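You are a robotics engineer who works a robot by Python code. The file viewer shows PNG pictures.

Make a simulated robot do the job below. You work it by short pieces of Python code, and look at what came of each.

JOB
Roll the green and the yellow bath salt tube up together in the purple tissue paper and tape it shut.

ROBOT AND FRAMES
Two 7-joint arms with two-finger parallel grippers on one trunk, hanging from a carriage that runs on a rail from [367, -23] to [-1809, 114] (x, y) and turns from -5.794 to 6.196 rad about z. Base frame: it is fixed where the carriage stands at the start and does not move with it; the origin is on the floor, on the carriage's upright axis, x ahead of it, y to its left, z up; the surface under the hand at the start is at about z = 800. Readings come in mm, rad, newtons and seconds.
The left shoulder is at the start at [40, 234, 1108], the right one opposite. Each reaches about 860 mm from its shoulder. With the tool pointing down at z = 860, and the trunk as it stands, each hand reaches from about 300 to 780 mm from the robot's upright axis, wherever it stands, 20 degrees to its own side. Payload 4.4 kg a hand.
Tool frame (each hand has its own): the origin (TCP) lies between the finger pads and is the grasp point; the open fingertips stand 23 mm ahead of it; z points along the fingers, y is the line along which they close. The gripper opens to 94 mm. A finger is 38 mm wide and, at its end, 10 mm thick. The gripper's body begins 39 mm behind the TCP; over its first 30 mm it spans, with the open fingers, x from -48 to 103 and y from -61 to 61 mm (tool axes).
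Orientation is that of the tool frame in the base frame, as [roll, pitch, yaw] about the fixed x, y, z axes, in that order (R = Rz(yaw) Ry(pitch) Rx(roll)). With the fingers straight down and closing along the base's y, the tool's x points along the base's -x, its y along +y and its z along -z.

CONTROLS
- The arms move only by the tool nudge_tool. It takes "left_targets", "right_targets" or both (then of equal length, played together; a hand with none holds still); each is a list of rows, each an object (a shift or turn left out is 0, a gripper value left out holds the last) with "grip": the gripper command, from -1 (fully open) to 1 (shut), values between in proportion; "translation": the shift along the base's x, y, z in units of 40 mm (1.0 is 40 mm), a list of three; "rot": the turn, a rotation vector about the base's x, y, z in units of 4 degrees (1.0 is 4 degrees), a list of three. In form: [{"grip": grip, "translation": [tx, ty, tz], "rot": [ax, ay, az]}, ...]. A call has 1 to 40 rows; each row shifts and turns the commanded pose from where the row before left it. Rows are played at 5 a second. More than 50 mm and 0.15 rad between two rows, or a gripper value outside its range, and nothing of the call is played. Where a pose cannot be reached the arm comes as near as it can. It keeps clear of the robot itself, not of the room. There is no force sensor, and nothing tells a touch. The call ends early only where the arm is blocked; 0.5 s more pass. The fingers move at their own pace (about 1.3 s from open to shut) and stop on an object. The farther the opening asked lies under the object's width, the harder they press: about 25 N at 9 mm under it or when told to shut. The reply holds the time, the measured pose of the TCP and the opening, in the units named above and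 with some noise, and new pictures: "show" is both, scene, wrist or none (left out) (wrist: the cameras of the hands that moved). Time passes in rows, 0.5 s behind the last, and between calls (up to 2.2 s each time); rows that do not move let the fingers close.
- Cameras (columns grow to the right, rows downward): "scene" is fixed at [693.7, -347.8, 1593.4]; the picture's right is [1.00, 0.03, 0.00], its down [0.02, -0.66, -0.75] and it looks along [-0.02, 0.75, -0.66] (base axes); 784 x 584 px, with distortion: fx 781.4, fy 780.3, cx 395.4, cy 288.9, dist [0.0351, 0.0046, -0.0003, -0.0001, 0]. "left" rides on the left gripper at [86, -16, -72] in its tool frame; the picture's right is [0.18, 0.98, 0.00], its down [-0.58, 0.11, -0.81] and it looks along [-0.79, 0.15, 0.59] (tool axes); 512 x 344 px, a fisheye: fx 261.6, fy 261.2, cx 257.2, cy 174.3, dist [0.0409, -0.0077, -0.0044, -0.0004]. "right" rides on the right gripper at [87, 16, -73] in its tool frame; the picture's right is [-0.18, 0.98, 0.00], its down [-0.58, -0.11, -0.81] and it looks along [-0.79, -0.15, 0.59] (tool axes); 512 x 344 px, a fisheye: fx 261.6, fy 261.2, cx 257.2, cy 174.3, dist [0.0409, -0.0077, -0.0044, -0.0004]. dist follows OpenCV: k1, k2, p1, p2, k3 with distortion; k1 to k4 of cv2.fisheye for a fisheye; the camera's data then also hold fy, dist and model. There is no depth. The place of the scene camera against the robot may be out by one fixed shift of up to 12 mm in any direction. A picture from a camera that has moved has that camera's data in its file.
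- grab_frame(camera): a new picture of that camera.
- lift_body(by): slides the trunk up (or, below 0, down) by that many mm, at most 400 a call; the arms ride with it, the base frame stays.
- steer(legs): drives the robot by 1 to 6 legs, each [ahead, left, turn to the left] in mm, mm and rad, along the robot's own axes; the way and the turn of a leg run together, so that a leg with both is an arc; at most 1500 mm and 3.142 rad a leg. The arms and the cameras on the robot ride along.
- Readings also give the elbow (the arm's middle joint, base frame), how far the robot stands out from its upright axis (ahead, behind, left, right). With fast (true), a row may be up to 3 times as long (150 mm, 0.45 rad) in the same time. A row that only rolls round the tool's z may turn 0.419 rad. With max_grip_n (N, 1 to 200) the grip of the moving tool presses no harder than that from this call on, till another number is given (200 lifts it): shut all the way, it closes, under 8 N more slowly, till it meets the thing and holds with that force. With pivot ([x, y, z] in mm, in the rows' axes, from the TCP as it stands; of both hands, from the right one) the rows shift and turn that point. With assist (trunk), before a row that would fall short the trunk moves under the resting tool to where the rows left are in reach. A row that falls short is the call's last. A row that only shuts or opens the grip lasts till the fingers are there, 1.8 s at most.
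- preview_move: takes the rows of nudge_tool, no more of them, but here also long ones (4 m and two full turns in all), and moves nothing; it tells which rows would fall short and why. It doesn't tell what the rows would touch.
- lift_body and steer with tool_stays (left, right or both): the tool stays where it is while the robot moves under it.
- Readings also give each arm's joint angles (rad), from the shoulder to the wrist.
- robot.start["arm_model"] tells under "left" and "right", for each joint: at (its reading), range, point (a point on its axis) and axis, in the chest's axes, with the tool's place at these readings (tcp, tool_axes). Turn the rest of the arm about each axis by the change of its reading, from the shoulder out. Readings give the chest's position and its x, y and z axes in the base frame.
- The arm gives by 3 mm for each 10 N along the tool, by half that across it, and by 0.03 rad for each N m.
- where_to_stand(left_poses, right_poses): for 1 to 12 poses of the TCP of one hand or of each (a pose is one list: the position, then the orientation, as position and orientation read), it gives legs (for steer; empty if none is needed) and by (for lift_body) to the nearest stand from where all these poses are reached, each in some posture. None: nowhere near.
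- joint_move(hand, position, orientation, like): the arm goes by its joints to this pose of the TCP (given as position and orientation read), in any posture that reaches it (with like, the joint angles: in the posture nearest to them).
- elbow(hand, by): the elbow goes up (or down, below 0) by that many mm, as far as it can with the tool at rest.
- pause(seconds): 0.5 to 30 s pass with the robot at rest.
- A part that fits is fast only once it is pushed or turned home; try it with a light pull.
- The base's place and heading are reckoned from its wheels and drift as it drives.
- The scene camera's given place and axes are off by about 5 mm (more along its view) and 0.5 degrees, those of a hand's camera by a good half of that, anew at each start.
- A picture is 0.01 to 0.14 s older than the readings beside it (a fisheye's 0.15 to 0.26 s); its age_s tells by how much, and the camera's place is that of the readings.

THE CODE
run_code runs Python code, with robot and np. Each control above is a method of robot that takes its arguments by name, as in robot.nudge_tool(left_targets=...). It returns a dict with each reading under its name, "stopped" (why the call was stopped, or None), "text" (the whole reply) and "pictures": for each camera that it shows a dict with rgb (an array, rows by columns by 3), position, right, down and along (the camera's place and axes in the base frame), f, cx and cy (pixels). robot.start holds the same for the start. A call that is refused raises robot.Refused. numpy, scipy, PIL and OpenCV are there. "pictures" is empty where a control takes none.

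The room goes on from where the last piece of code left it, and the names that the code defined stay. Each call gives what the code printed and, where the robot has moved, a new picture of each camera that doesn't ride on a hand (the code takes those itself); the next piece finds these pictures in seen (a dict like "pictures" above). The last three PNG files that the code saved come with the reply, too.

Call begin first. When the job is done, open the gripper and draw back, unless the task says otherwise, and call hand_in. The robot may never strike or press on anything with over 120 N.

Request:
begin()

```text
The code runs in /workdir/runs/start0.
t: 0.0
left_position: [354.6, 361.7, 1058.9]
left_orientation: [-3.14, 0.001, -3.14]
left_finger_gap: 94.0
left_joint angles: [-0.23, 2.002, 0.379, 2.262, 1.974, -1.4, 0.789]
left_elbow: [105.2, 569.2, 1263.4]
right_position: [583.7, 32.3, 1091.3]
right_orientation: [-3.14, 0.003, 3.14]
right_finger_gap: 93.8
right_joint angles: [1.712, 0.073, -1.354, 1.145, -1.538, 1.833, -2.047]
right_elbow: [413.2, -230.1, 1168.2]
trunk travel left (down, up): [-325.0, 445.0]
robot x, y, heading: [-3.8, -3.4, 0.003]
stands out: [635.0, 94.0, 653.0, 307.0]
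chest position: [-0.5, 1.0, 1108.3]
chest axes: [[1.0, 0.0, 0.0], [0.0, 1.0, 0.0], [0.0, 0.0, 1.0]]
at 0 s; pictures: scene
```

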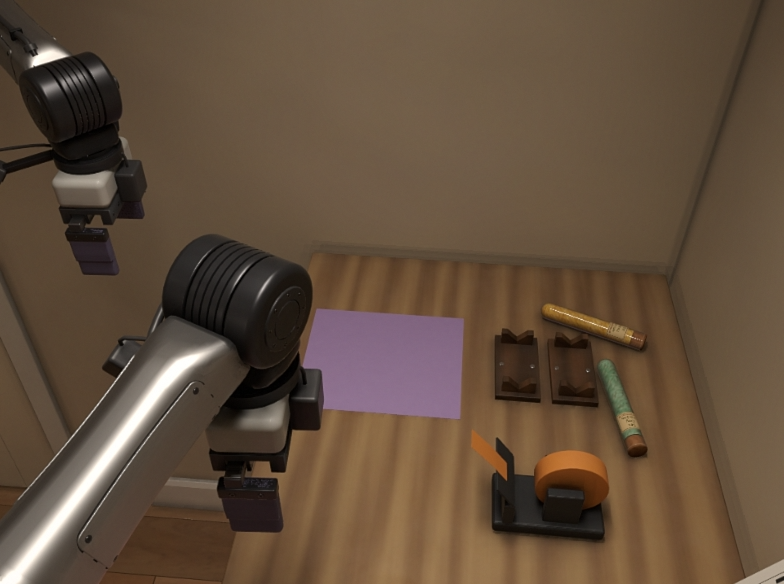

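```python
import json, pickle, cv2
from PIL import Image
def dump(d, ind=0):
    for k,v in d.items():
        if isinstance(v,dict):
            print(' '*ind+str(k)+':'); dump(v,ind+2)
        elif isinstance(v,np.ndarray) and v.size>50:
            print(' '*ind+str(k),v.shape)
        else:
            print(' '*ind+str(k),v)
dump(robot.start)
for c in ['left','right','scene']:
    r=robot.grab_frame(camera=c)
    dump(r)
    im=Image.fromarray(r['pictures'][c]['rgb'])
    if c=='scene':
        im=im.crop((280,220,760,584)).resize((1440,1092),Image.LANCZOS)
    else:
        im=im.resize((1024,688),Image.LANCZOS)
    im.save(c+'.png')
print([m for m in dir(robot) if not m.startswith('_')])
```

```text
stopped None
text t: 0.0
left_position: [354.6, 361.7, 1058.9]
left_orientation: [-3.14, 0.001, -3.14]
left_finger_gap: 94.0
left_joint angles: [-0.23, 2.002, 0.379, 2.262, 1.974, -1.4, 0.789]
left_elbow: [105.2, 569.2, 1263.4]
right_position: [583.7, 32.3, 1091.3]
right_orientation: [-3.14, 0.003, 3.14]
right_finger_gap: 93.8
right_joint angles: [1.712, 0.073, -1.354, 1.145, -1.538, 1.833, -2.047]
right_elbow: [413.2, -230.1, 1168.2]
trunk travel left (down, up): [-325.0, 445.0]
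robot x, y, heading: [-3.8, -3.4, 0.003]
stands out: [635.0, 94.0, 653.0, 307.0]
chest position: [-0.5, 1.0, 1108.3]
chest axes: [[1.0, 0.0, 0.0], [0.0, 1.0, 0.0], [0.0, 0.0, 1.0]]
t 0.0
left_position [354.6, 361.7, 1058.9]
left_orientation [-3.14, 0.001, -3.14]
left_finger_gap 94.0
left_joint angles [-0.23, 2.002, 0.379, 2.262, 1.974, -1.4, 0.789]
left_elbow [105.2, 569.2, 1263.4]
right_position [583.7, 32.3, 1091.3]
right_orientation [-3.14, 0.003, 3.14]
right_finger_gap 93.8
right_joint angles [1.712, 0.073, -1.354, 1.145, -1.538, 1.833, -2.047]
right_elbow [413.2, -230.1, 1168.2]
trunk travel left (down, up) [-325.0, 445.0]
robot x, y, heading [-3.8, -3.4, 0.003]
stands out [635.0, 94.0, 653.0, 307.0]
chest position [-0.5, 1.0, 1108.3]
chest axes [[1.0, 0.0, 0.0], [0.0, 1.0, 0.0], [0.0, 0.0, 1.0]]
pictures:
  scene:
    position [ 693.7 -347.8 1593.4]
    right [0.9997 0.0259 0.    ]
    down [ 0.0172 -0.6647 -0.7469]
    along [-0.0194  0.7466 -0.6649]
    f 781.4
    cx 395.4
    cy 288.9
    fy 780.3
    dist [ 0.0351  0.0046 -0.0003 -0.0001  0.    ]
    model radial
    age_s 0.119
    rgb (584, 784, 3)
  right:
    position [ 497.1   49.1 1163.4]
    right [ 0.186   0.9826 -0.0011]
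    down [ 0.5778 -0.1085  0.8089]
    along [ 0.7948 -0.1511 -0.5879]
    f 261.6
    cx 257.2
    cy 174.3
    fy 261.2
    dist [ 0.0409 -0.0077 -0.0044 -0.0004]
    model fisheye
    age_s 0.197
    rgb (344, 512, 3)
  left:
    position [ 267.8  345.3 1131.5]
    right [-1.840e-01  9.829e-01  2.000e-04]
    down [0.5805 0.1085 0.807 ]
    along [ 0.7932  0.1485 -0.5906]
    f 261.6
    cx 257.2
    cy 174.3
    fy 261.2
    dist [ 0.0409 -0.0077 -0.0044 -0.0004]
    model fisheye
    age_s 0.211
    rgb (344, 512, 3)
arm_model:
  left:
    at [-0.22986, 2.00242, 0.37926, 2.2616, 1.97467, -1.39958, 0.78854]
    range [[-1.15192, 2.96706], [-0.40143, 2.56563], [-2.56563, 2.56563], [0.03491, 2.51327], [-2.86234, 2.86234], [-2.00713, 2.00713], [-3.00197, 3.00197]]
    point [[40.0, 161.4, 0.0], [40.0, 234.3, 0.0], [50.7, 336.4, 45.8], [106.4, 569.7, 156.2], [200.7, 515.8, 150.5], [354.6, 361.2, 112.8], [354.6, 361.3, 57.8]]
    axis [[0.0, -1.0, 0.0], [0.9737, 0.0, -0.2279], [-0.0953, -0.9083, -0.4073], [0.1681, 0.3886, -0.906], [-0.6954, 0.6981, 0.1704], [-0.7085, -0.7057, -0.0004], [-0.0004, -0.0002, 1.0]]
    slides [False, False, False, False, False, False, False]
    tcp [354.7, 361.3, -49.2]
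    tool_axes [[-1.0, -0.0012, -0.0004], [-0.0012, 1.0, 0.0002], [0.0004, 0.0002, -1.0]]
  right:
    at [1.71164, 0.07261, -1.3542, 1.14546, -1.53676, 1.83347, -2.04814]
    range [[-1.15192, 2.96706], [-0.40143, 2.56563], [-2.56563, 2.56563], [0.03491, 2.51327], [-2.86234, 2.86234], [-2.00713, 2.00713], [-3.00197, 3.00197]]
    point [[40.0, -161.4, 0.0], [40.0, -234.4, 0.0], [150.9, -242.5, 15.7], [411.1, -231.1, 59.4], [484.9, -156.4, 87.6], [583.2, 33.3, 145.3], [583.4, 33.3, 90.3]]
    axis [[0.0, -1.0, 0.0], [0.1403, 0.0, -0.9901], [0.9875, -0.0726, 0.1399], [-0.1525, -0.2143, 0.9648], [0.444, 0.8573, 0.2606], [-0.8876, 0.4606, -0.0028], [0.0029, -0.0005, -1.0]]
    slides [False, False, False, False, False, False, False]
    tcp [583.7, 33.3, -16.7]
    tool_axes [[-1.0, 0.0013, -0.0029], [0.0013, 1.0, -0.0004], [0.0029, -0.0005, -1.0]]
stopped None
text taken
taken 
pictures:
  left:
    position [ 267.8  345.3 1131.5]
    right [-1.840e-01  9.829e-01  2.000e-04]
    down [0.5805 0.1085 0.807 ]
    along [ 0.7932  0.1485 -0.5906]
    f 261.6
    cx 257.2
    cy 174.3
    fy 261.2
    dist [ 0.0409 -0.0077 -0.0044 -0.0004]
    model fisheye
    age_s 0.211
    rgb (344, 512, 3)
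stopped None
text taken
taken 
pictures:
  right:
    position [ 497.1   49.1 1163.4]
    right [ 0.186   0.9826 -0.0011]
    down [ 0.5778 -0.1085  0.8089]
    along [ 0.7948 -0.1511 -0.5879]
    f 261.6
    cx 257.2
    cy 174.3
    fy 261.2
    dist [ 0.0409 -0.0077 -0.0044 -0.0004]
    model fisheye
    age_s 0.197
    rgb (344, 512, 3)
stopped None
text taken
taken 
pictures:
  scene:
    position [ 693.7 -347.8 1593.4]
    right [0.9997 0.0259 0.    ]
    down [ 0.0172 -0.6647 -0.7469]
    along [-0.0194  0.7466 -0.6649]
    f 781.4
    cx 395.4
    cy 288.9
    fy 780.3
    dist [ 0.0351  0.0046 -0.0003 -0.0001  0.    ]
    model radial
    age_s 0.119
    rgb (584, 784, 3)
['Refused', 'start']
at 0 s; pictures: left.png, right.png, scene.png
```

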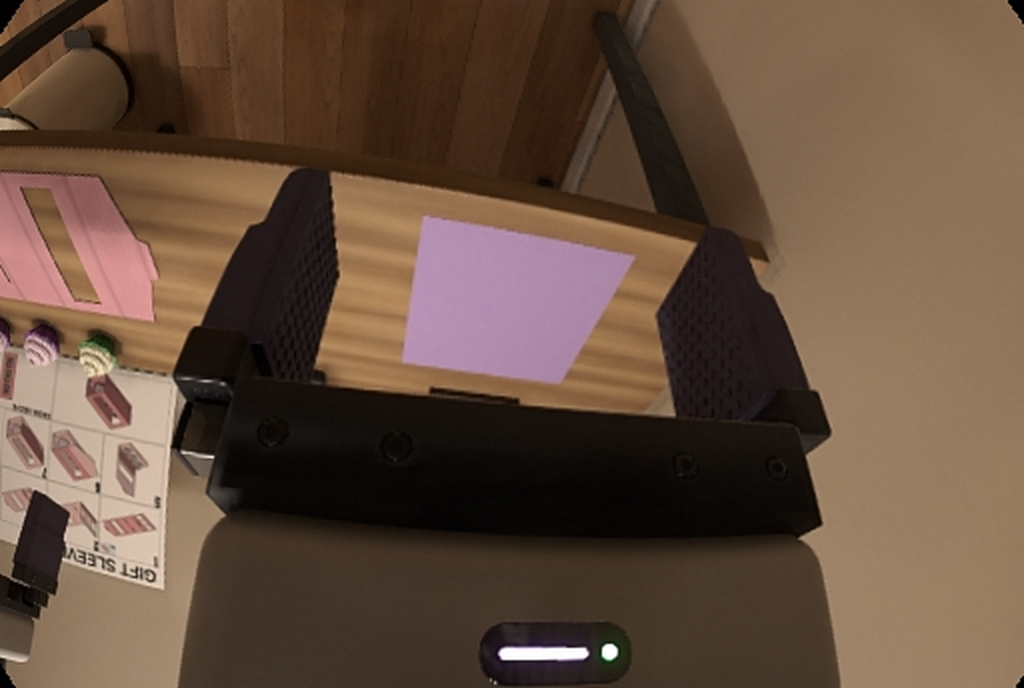

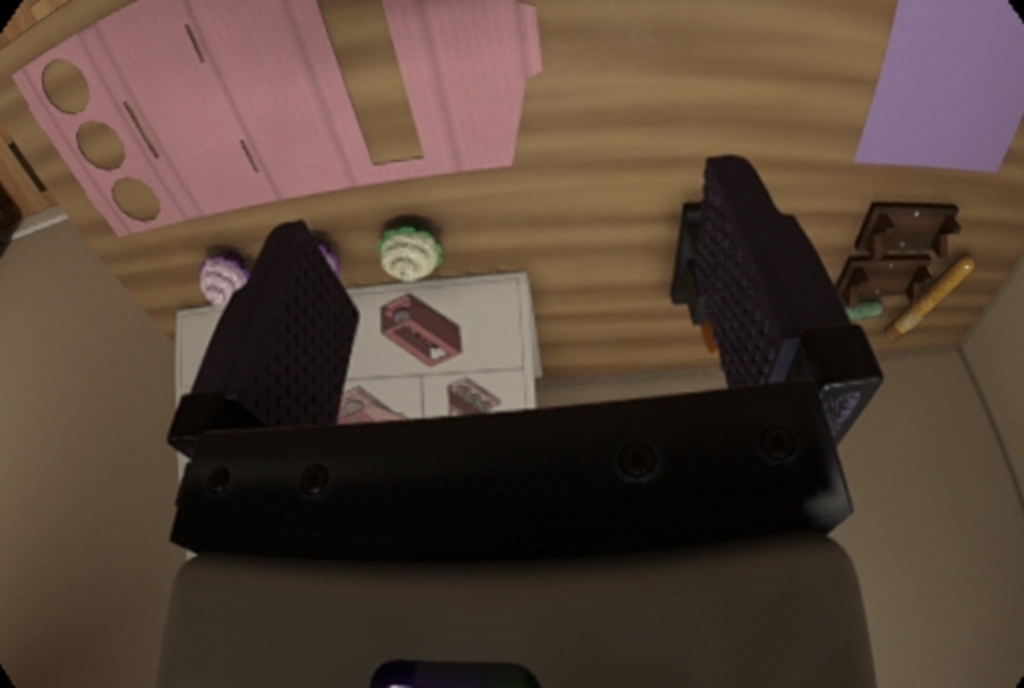

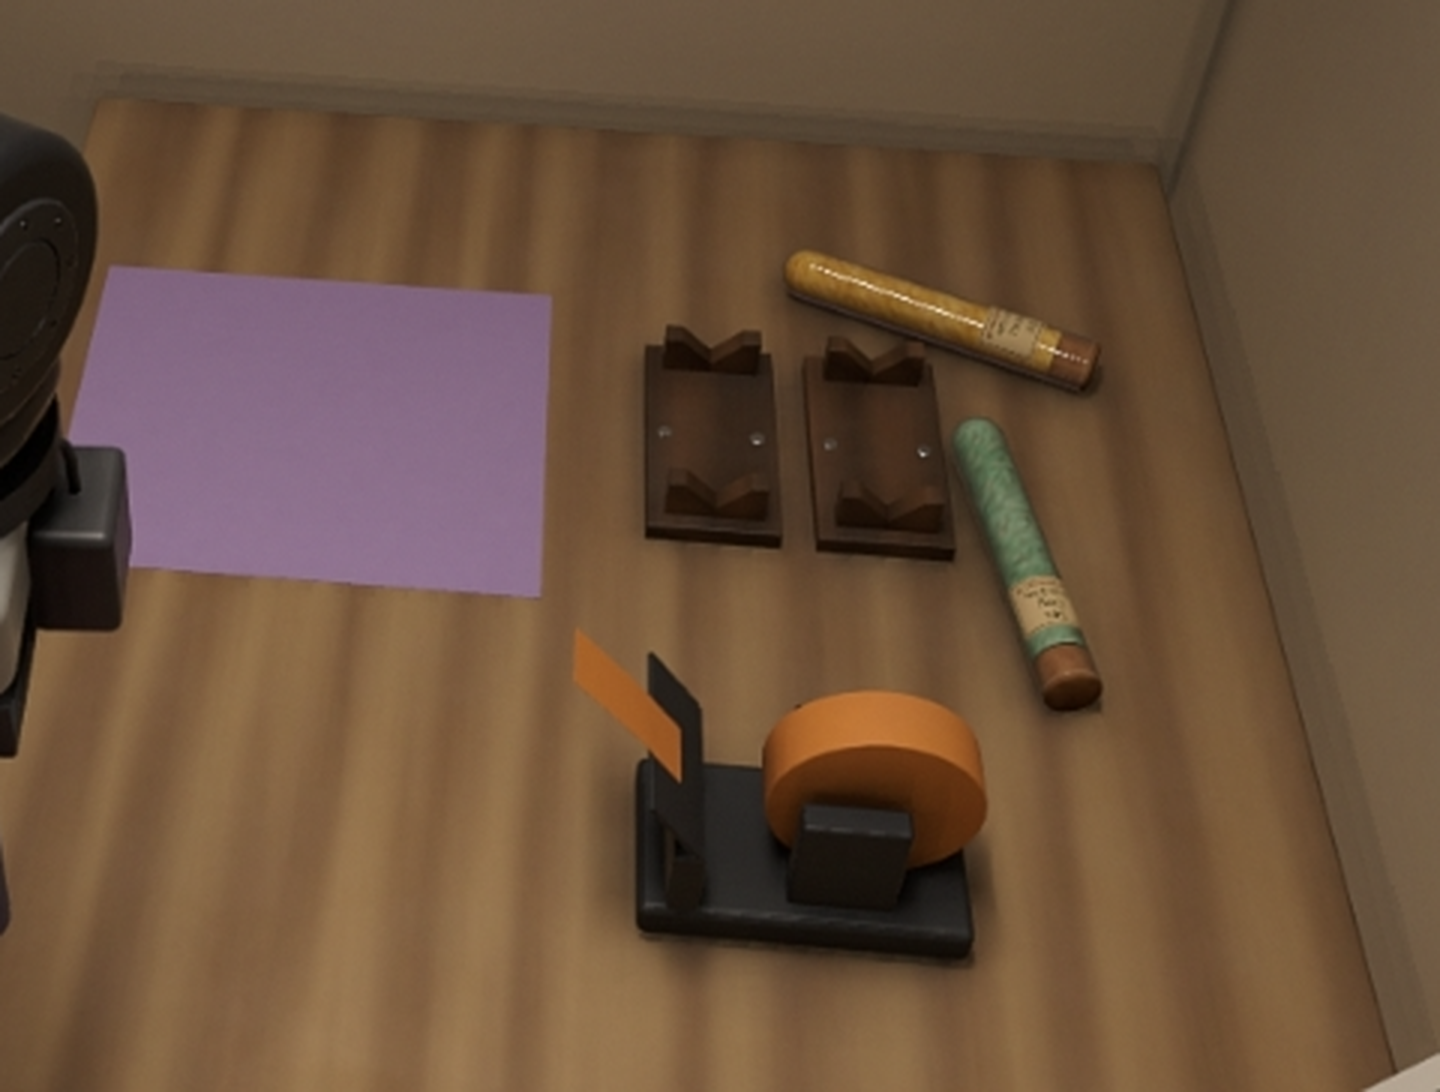

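```python
from scipy.spatial.transform import Rotation as Rot
np.set_printoptions(precision=1,suppress=True,linewidth=160)
def KD(p):
    return np.array([[p['f'],0,p['cx']],[0,p.get('fy',p['f']),p['cy']],[0,0,1.]]), np.array(p['dist'],float)
def Rcam(p): return np.array([p['right'],p['down'],p['along']],float).T
def ray(p,uv):
    K,D=KD(p); uv=np.array(uv,float).reshape(-1,1,2)
    if p['model']=='fisheye':
        x=(uv[:,0,0]-K[0,2])/K[0,0]; y=(uv[:,0,1]-K[1,2])/K[1,1]
        td=np.hypot(x,y); th=td.copy()
        for _ in range(20):
            th=td/(1+D[0]*th**2+D[1]*th**4+D[2]*th**6+D[3]*th**8)
        s=np.sin(th)/np.maximum(td,1e-9)
        d=np.stack([x*s,y*s,np.cos(th)],1)
    else:
        n=cv2.undistortPoints(uv,K,D).reshape(-1,2)
        d=np.c_[n,np.ones(len(n))]
    d=d@Rcam(p).T
    return d/np.linalg.norm(d,axis=1,keepdims=True)
def onz(p,uv,z=800):
    d=ray(p,uv); o=np.array(p['position'],float)
    t=(z-o[2])/d[:,2]
    return (o+d*t[:,None]).squeeze()
def proj(p,P):
    K,D=KD(p); P=np.array(P,float).reshape(-1,3)
    c=(P-np.array(p['position'],float))@Rcam(p)
    if p['model']=='fisheye':
        r=np.hypot(c[:,0],c[:,1]); th=np.arctan2(r,c[:,2])
        td=th*(1+D[0]*th**2+D[1]*th**4+D[2]*th**6+D[3]*th**8)
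        s=td/np.maximum(r,1e-9)
        return np.stack([K[0,0]*c[:,0]*s+K[0,2],K[1,1]*c[:,1]*s+K[1,2]],1).squeeze()
    x=c[:,0]/c[:,2]; y=c[:,1]/c[:,2]; r2=x*x+y*y
    k=1+D[0]*r2+D[1]*r2**2+D[4]*r2**3
    xd=x*k+2*D[2]*x*y+D[3]*(r2+2*x*x); yd=y*k+D[2]*(r2+2*y*y)+2*D[3]*x*y
    return np.stack([K[0,0]*xd+K[0,2],K[1,1]*yd+K[1,2]],1).squeeze()
def tri(obs):
    A=np.zeros((3,3)); b=np.zeros(3)
    L=[]
    for p,uv in obs:
        d=ray(p,uv)[0]; o=np.array(p['position'],float)
        M=np.eye(3)-np.outer(d,d); A+=M; b+=M@o; L.append((M,o))
    X=np.linalg.solve(A,b)
    return X,[round(float(np.linalg.norm(M@(X-o))),1) for M,o in L]
def grab(c): return robot.grab_frame(camera=c)['pictures'][c]
def crop(p,box,s,name):
    im=Image.fromarray(p['rgb']).crop(box); im=im.resize((int(im.width*s),int(im.height*s)),Image.LANCZOS); im.save(name); return im
S0=grab('scene'); L0=grab('left'); R0=grab('right')
def sc(u,v): return (280+(u+.5)/3-.5,220+(v+.5)/3-.5)
for n,uv,z in [('paper far-left',(109,266),800),('paper far right',(551,296),800),('paper near right',(540,597),800),('paper near',(131,567),800),
  ('table corner L',(100,99),800),('table corner R',(1160,165),800),('table edge R',(1390,1070),800),
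  ('yellow tip',(785,268),811),('yellow cap',(1098,368),811),('green tip',(975,420),811),('green cap',(1072,688),811),
  ('rest1',(646,540),800),('rest1',(781,547),800),('rest1',(645,346),808),('rest2',(954,559),800),('disp',(640,932),800),('disp',(970,957),800)]:
    print(n,onz(S0,sc(*uv),z))
print('table edge',onz(S0,(224,583)),onz(S0,(240,515)))
for uv in [(424,216),(634,256),(560,383),(403,361)]:
    print(onz(L0,(uv[0]/2,uv[1]/2)))
for uv in [(855,162),(998,171)]:
    print(onz(R0,(uv[0]/2,uv[1]/2)))
print(tri([(S0,sc(551,296)),(L0,(280,191.3)),(R0,(499,85.3))]))
print(tri([(S0,sc(540,597)),(L0,(201.3,180.3)),(R0,(427.3,80.8))]))
crop(S0,(450,410,630,550),7,'a.png')
# top-down view
def topdown(p,x0,x1,y0,y1,z=800,s=2,name=None,grid=50):
    xs=np.arange(x0,x1,1/s); ys=np.arange(y1,y0,-1/s)
    X,Y=np.meshgrid(xs,ys)
    uv=proj(p,np.c_[X.ravel(),Y.ravel(),np.full(X.size,z)]).astype(np.float32)
    im=cv2.remap(p['rgb'],uv[:,0].reshape(X.shape),uv[:,1].reshape(X.shape),cv2.INTER_CUBIC)
    if grid:
        for x in np.arange(np.ceil(x0/grid)*grid,x1,grid):
            u=int((x-x0)*s); cv2.line(im,(u,0),(u,12),(255,255,255),1); cv2.putText(im,str(int(x)),(u+2,24),0,0.4,(255,255,255),1)
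            for y in np.arange(np.ceil(y0/grid)*grid,y1,grid):
                v=int((y1-y)*s); cv2.drawMarker(im,(u,v),(255,255,255),cv2.MARKER_CROSS,7,1)
        for y in np.arange(np.ceil(y0/grid)*grid,y1,grid):
            v=int((y1-y)*s); cv2.putText(im,str(int(y)),(2,v-2),0,0.4,(255,255,255),1)
    if name: Image.fromarray(im).save(name)
    return im
topdown(S0,480,1150,120,700,name='b.png');
```

```text
paper far-left [553.8 496.6 800. ]
paper far right [771.7 480.8 800. ]
paper near right [759.7 294.1 800. ]
paper near [582.9 306.  800. ]
table corner L [535.6 627.5 800. ]
table corner R [1090.1  587.2  800. ]
table edge R [1054.9   89.1  800. ]
yellow tip [885.3 492.  811. ]
yellow cap [1022.4  427.6  811. ]
green tip [959.9 392.8 811. ]
green cap [973.  244.5 811. ]
rest1 [807.3 327.1 800. ]
rest1 [865.9 324.7 800. ]
rest1 [813.9 439.4 808. ]
rest2 [940.1 320.1 800. ]
disp [791.5 135.2 800. ]
disp [913.6 128.5 800. ]
table edge [499.9  65.5 800. ] [502.3 147.5 800. ]
[546.8 322.8 800. ]
[557.6 506.8 800. ]
[771.  494.4 800. ]
[759.3 309.9 800. ]
[765.8 307.1 800. ]
[776.7 496.6 800. ]
(array([773.9, 493.1, 796.9]), [6.5, 2.2, 4.8])
(array([763.9, 306. , 795. ]), [7.1, 3.2, 4.6])
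at 0 s; pictures: a.png, b.png
```

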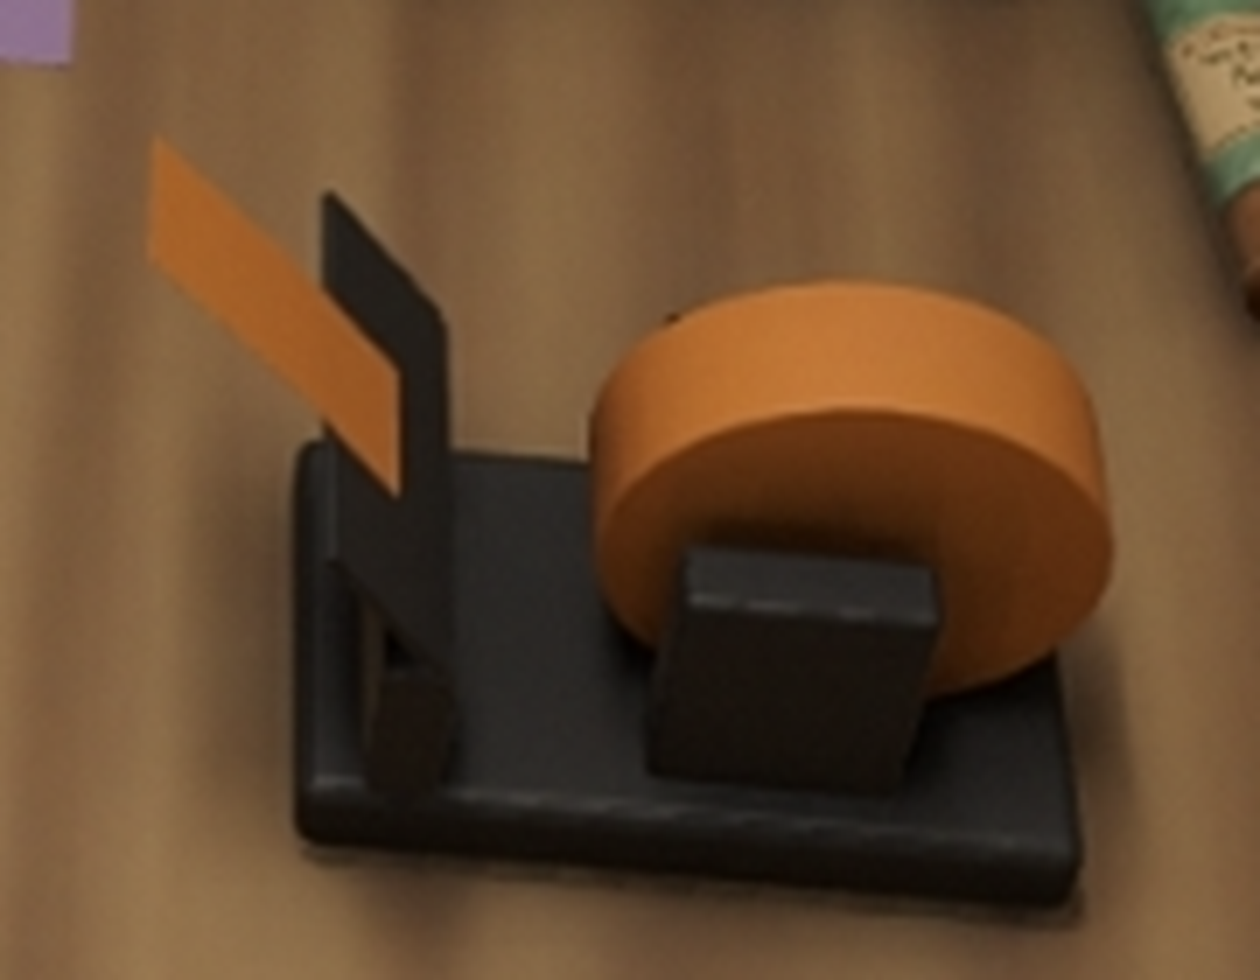

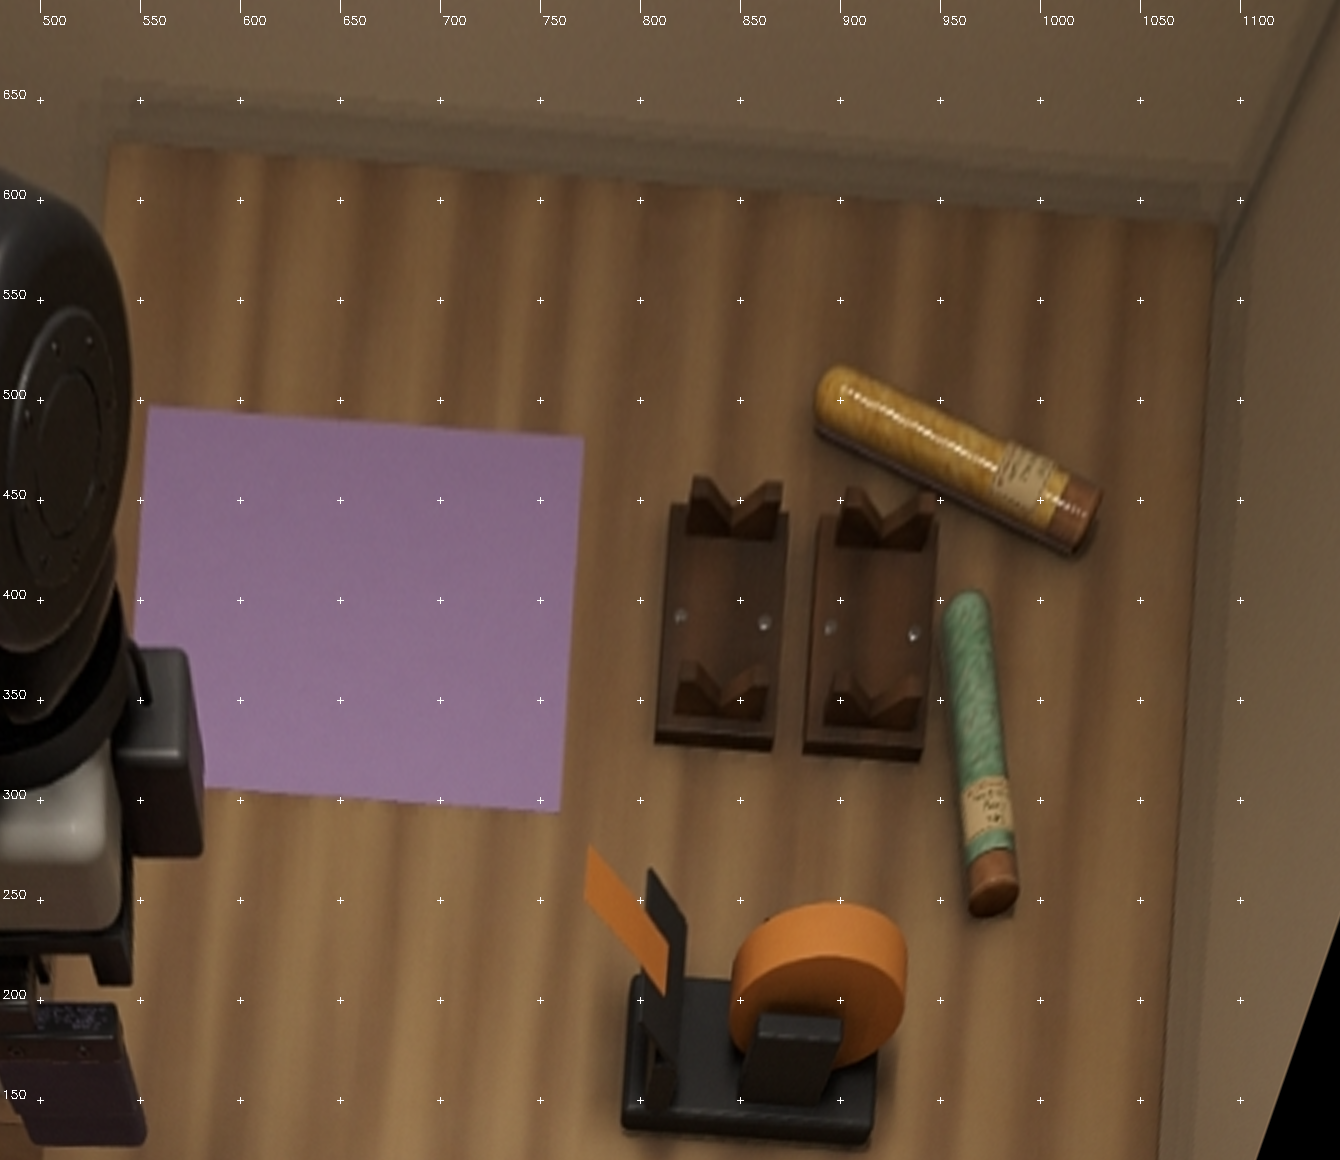

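```python
AM=robot.start['arm_model']
def fk_chest(h,q):
    m=AM[h]; R=np.eye(3); t=np.zeros(3); pts=[]; axs=[]
    for i in range(7):
        p=np.array(m['point'][i]); a=np.array(m['axis'][i]); a=a/np.linalg.norm(a)
        pts.append(R@p+t); axs.append(R@a)
        Ri=Rot.from_rotvec(a*(q[i]-m['at'][i])).as_matrix()
        t=t+R@(p-Ri@p); R=R@Ri
    return R@np.array(m['tcp'])+t, R@np.array(m['tool_axes']).T, np.array(pts), np.array(axs)
for h in AM:
    p,R,pts,axs=fk_chest(h,np.zeros(7)); print(h,p); print(np.round(R,2).tolist()); print(pts); print(np.round(axs,2).tolist())
# wall corner azimuth
crop(S0,(600,0,784,330),4,'a.png')
crop(L0,(250,0,450,200),5,'b.png')
crop(R0,(400,100,512,300),5,'c.png')
```

```text
left [  40.   234.1 -862.2]
[[-1.0, 0.0, 0.0], [0.0, 1.0, -0.0], [-0.0, -0.0, -1.0]]
[[  40.   161.4    0. ]
 [  40.   234.3    0. ]
 [  40.   234.3 -112.4]
 [  71.3  234.3 -374.6]
 [  40.   234.2 -478.8]
 [  40.   234.1 -700.2]
 [  40.   234.2 -755.2]]
[[0.0, -1.0, 0.0], [1.0, 0.0, -0.0], [0.0, 0.0, 1.0], [-0.0, -1.0, 0.0], [-0.0, 0.0, 1.0], [-0.0, -1.0, 0.0], [-0.0, 0.0, 1.0]]
right [  39.9 -234.3 -862. ]
[[-1.0, -0.0, -0.0], [-0.0, 1.0, -0.0], [0.0, 0.0, -1.0]]
[[  40.  -161.4    0. ]
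 [  40.  -234.4    0. ]
 [  40.  -234.4 -112.3]
 [  71.2 -234.4 -374.5]
 [  40.  -234.4 -478.7]
 [  39.9 -234.4 -700. ]
 [  39.9 -234.3 -755. ]]
[[0.0, -1.0, 0.0], [-1.0, 0.0, 0.0], [-0.0, -0.0, -1.0], [0.0, -1.0, 0.0], [-0.0, -0.0, -1.0], [0.0, -1.0, 0.0], [-0.0, -0.0, -1.0]]
at 0 s; pictures: a.png, b.png, c.png
```

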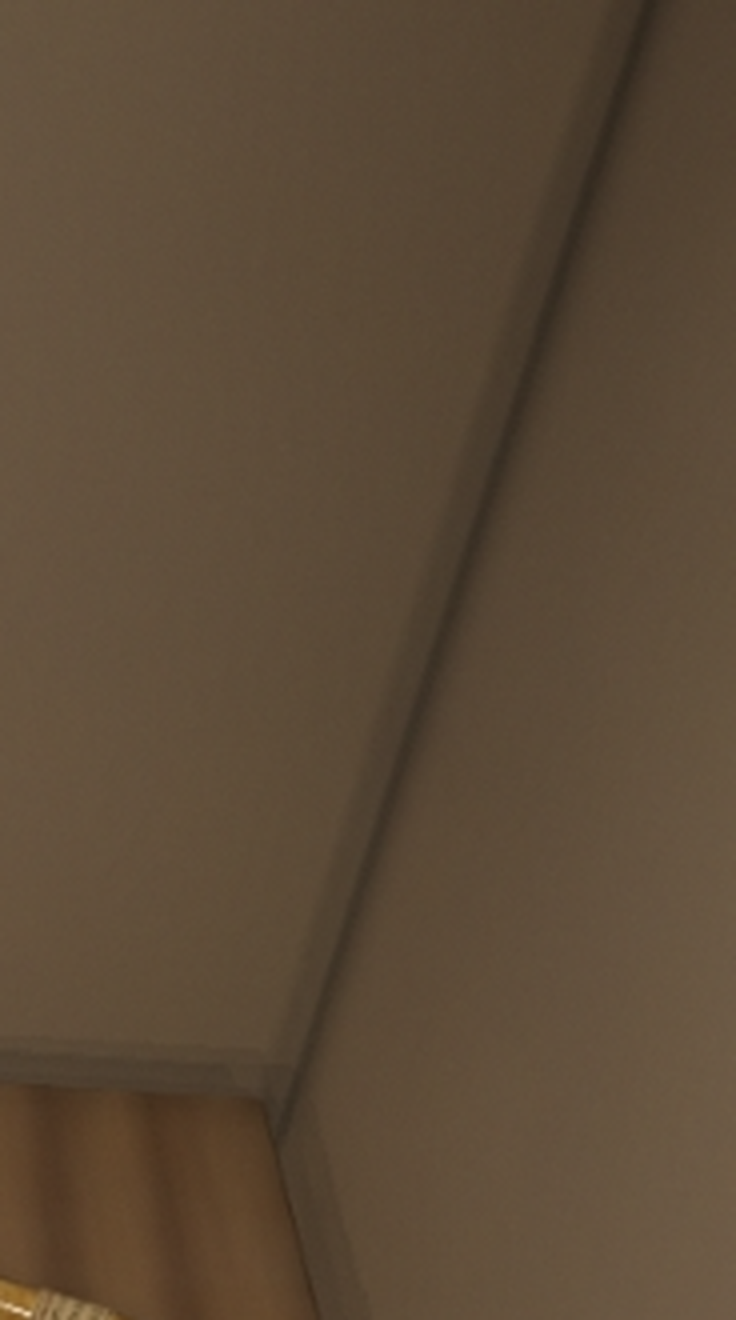

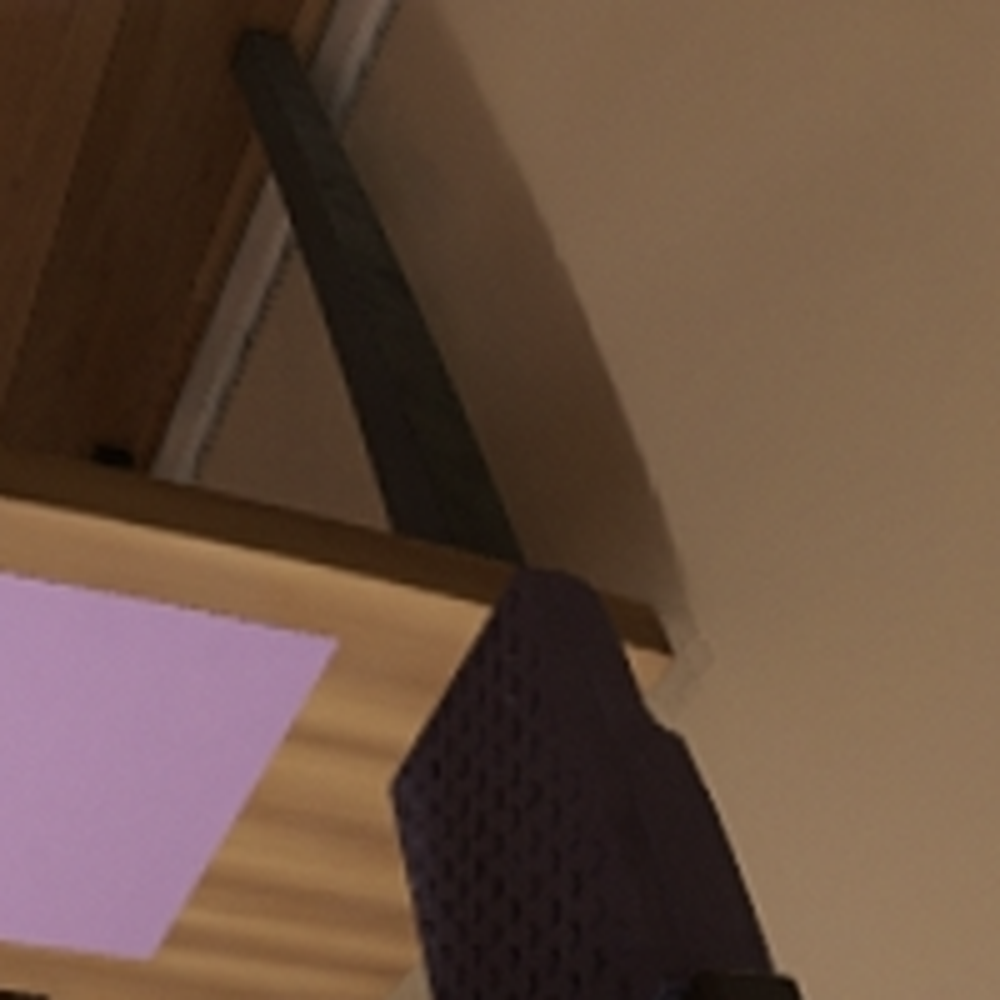

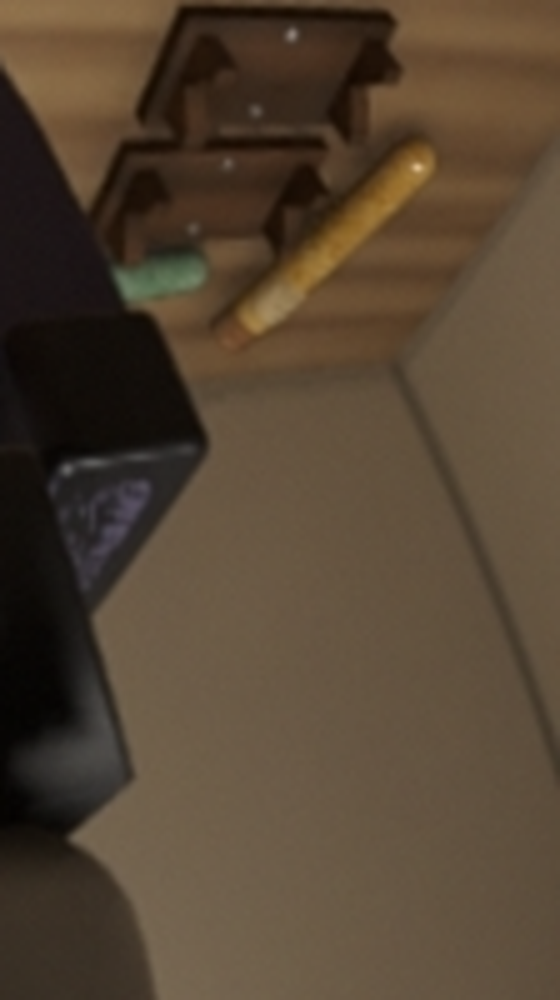

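```python
A0=np.arctan2(-137,2176)
RT=Rot.from_euler('z',A0).as_matrix()   # table frame -> base
def T2B(p): return np.array(p,float)@RT.T
def B2T(p): return np.array(p,float)@RT
ST=dict(robot.start)
def upd(r):
    global ST
    for k,v in r.items():
        if k not in('pictures',): ST[k]=v
    return r
def meas(h):
    return B2T(ST[h+'_position']), RT.T@Rot.from_euler('xyz',ST[h+'_orientation']).as_matrix()
def links(h):
    C=np.array(ST['chest axes']).T; c=np.array(ST['chest position'])
    p,R,pts,axs=fk_chest(h,ST[h+'_joint angles'])
    return B2T(pts@C.T+c), B2T(C@p+c)
def status(hs=('left','right')):
    for h in hs:
        p,R=meas(h)
        print(h,'T',p,'z',np.round(R[:,2],3).tolist(),'x',np.round(R[:,0],3).tolist(),'gap',ST[h+'_finger_gap'],'elbow',B2T(ST[h+'_elbow']),'q',np.round(ST[h+'_joint angles'],2).tolist())
    print('t',ST['t'],'base',ST['robot x, y, heading'],'chest',ST['chest position'],'stopped',ST['stopped'])
def Rdown(yaw=0,tu=0,tv=0):
    # yaw deg about z (0: closes along v, camera toward -u); then tilt about v (tv) and u (tu), deg
    R0=np.diag([-1.,1,-1])
    return Rot.from_euler('x',tu,degrees=True).as_matrix()@Rot.from_euler('y',tv,degrees=True).as_matrix()@Rot.from_euler('z',yaw,degrees=True).as_matrix()@R0
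CMD={h:meas(h) for h in('left','right')}
def sync(hs=('left','right')):
    for h in hs: CMD[h]=meas(h)
def gapcmd(g): return float(np.clip(1-2*g/94.,-1,1))
def interp(p0,R0,p1,R1,n):
    rv=Rot.from_matrix(R1@R0.T).as_rotvec()
    return [(p0+(p1-p0)*k/n,Rot.from_rotvec(rv*k/n).as_matrix()@R0) for k in range(1,n+1)]
def nsteps(p0,R0,p1,R1,v,w):
    return int(max(1,np.ceil(np.linalg.norm(p1-p0)/v-1e-6),np.ceil(np.degrees(Rot.from_matrix(R1@R0.T).magnitude())/w-1e-6)))
def torows(start,poses):
    rows=[];p,R=start
    for ps in poses:
        p1,R1=ps[0],ps[1]
        row={'translation':(T2B(p1-p)/40).tolist(),'rot':(T2B(np.degrees(Rot.from_matrix(R1@R.T).as_rotvec()))/4).tolist()}
        if len(ps)>2 and ps[2] is not None: row['grip']=gapcmd(ps[2])
        rows.append(row);p,R=p1,R1
    return rows
def play(paths,quiet=True,**kw):
    n=max(len(v) for v in paths.values())
    for h in paths:
        paths[h]=list(paths[h])+[paths[h][-1][:2]]*(n-len(paths[h]))
    for i in range(0,n,40):
        args={h+'_targets':torows(CMD[h],paths[h][i:i+40]) for h in paths}
        r=upd(robot.nudge_tool(**args,**kw))
        for h in paths: CMD[h]=paths[h][i:i+40][-1][:2]
        if r['stopped']:
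            print('STOPPED',r['stopped']); print(r['text']); sync(paths.keys()); raise RuntimeError('stopped')
    return r
def path(h,wps,v=20,w=5,start=None):
    p,R=start or CMD[h]; out=[]
    for wp in wps:
        p1=p if wp[0] is None else np.array(wp[0],float); R1=R if len(wp)<2 or wp[1] is None else wp[1]
        out+=interp(p,R,p1,R1,nsteps(p,R,p1,R1,v,w)); p,R=p1,R1
    return out
def go(h,p=None,R=None,v=20,w=5,**kw): return play({h:path(h,[(p,R)],v,w)},**kw)
def rel(h,d,v=10,**kw): return go(h,CMD[h][0]+np.array(d,float),None,v,**kw)
def grip(h,g,**kw): return play({h:[(CMD[h][0],CMD[h][1],g)]},**kw)
def prev(h,wps):
    rows=torows(CMD[h],path(h,wps,150,25))
    r=robot.preview_move(**{h+'_targets':rows}); return r['text']
status()
print(prev('left',[([330,250,1080],None)]))
r=play({'left':path('left',[([330,270,1080],None)]),'right':path('right',[([450,-120,1090],None)])})
print(r['text']); status()
```

```text
left T [ 331.2  383.3 1058.9] z [0.001, -0.002, -1.0] x [-0.998, -0.064, -0.001] gap 94.0 elbow [  69.2  574.7 1263.4] q [-0.23, 2.0, 0.38, 2.26, 1.97, -1.4, 0.79]
right T [ 580.5   68.9 1091.3] z [0.003, -0.001, -1.0] x [-0.998, -0.061, -0.003] gap 93.8 elbow [ 426.8 -203.7 1168.2] q [1.71, 0.07, -1.35, 1.14, -1.54, 1.83, -2.05]
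t 0.0 base [-3.8, -3.4, 0.003] chest [-0.5, 1.0, 1108.3] stopped None
every row is in reach
t: 3.0
left_position: [345.7, 250.0, 1080.3]
left_orientation: [-3.14, 0.001, -3.14]
left_finger_gap: 94.0
left_joint angles: [-0.37, 2.318, 0.609, 2.337, 2.168, -1.192, 1.016]
left_elbow: [159.5, 496.7, 1347.2]
right_position: [443.5, -147.2, 1090.0]
right_orientation: [-3.14, 0.003, 3.14]
right_finger_gap: 93.8
right_joint angles: [1.772, 0.688, -1.386, 1.986, -1.3, 1.787, -1.798]
right_elbow: [339.1, -450.4, 1174.2]
left joints allow a turn about the tool's z of: [4.189, -2.094]
right joints allow a turn about the tool's z of: [5.236, -1.222]
trunk travel left (down, up): [-325.0, 445.0]
robot x, y, heading: [-3.8, -3.4, 0.003]
stands out: [491.0, 94.0, 578.0, 519.0]
chest position: [0.6, -0.5, 1106.0]
chest axes: [[1.0, 0.0001, 0.0001], [-0.0001, 1.0, 0.0002], [-0.0001, -0.0002, 1.0]]
left T [ 329.3  271.2 1080.3] z [0.001, -0.002, -1.0] x [-0.998, -0.064, -0.001] gap 94.0 elbow [ 128.   505.7 1347.2] q [-0.37, 2.32, 0.61, 2.34, 2.17, -1.19, 1.02]
right T [ 451.9 -119.  1090. ] z [0.003, -0.001, -1.0] x [-0.998, -0.061, -0.003] gap 93.8 elbow [ 366.7 -428.2 1174.2] q [1.77, 0.69, -1.39, 1.99, -1.3, 1.79, -1.8]
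t 3.0 base [-3.8, -3.4, 0.003] chest [0.6, -0.5, 1106.0] stopped None
at 3 s; pictures: scene
```

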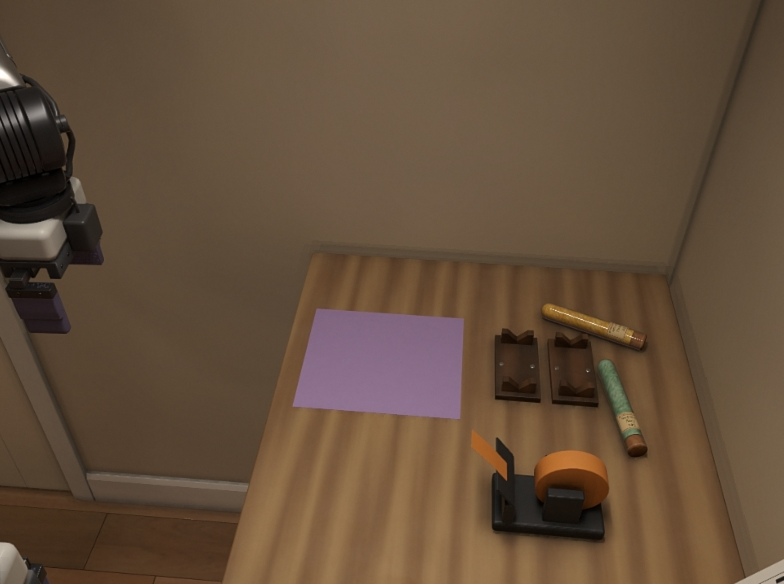

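```python
S1=seen['scene']; R1=grab('right'); L1=grab('left')
crop(R1,(0,0,512,344),2.5,'a.png'); crop(L1,(0,0,512,344),2.5,'b.png')
def Tcam(p):
    q=dict(p)
    for k in('position','right','down','along'): q[k]=B2T(p[k])
    return q
topdown(Tcam(S1),450,1120,120,720,name='c.png');
```

```text
at 3 s; pictures: a.png, b.png, c.png
```

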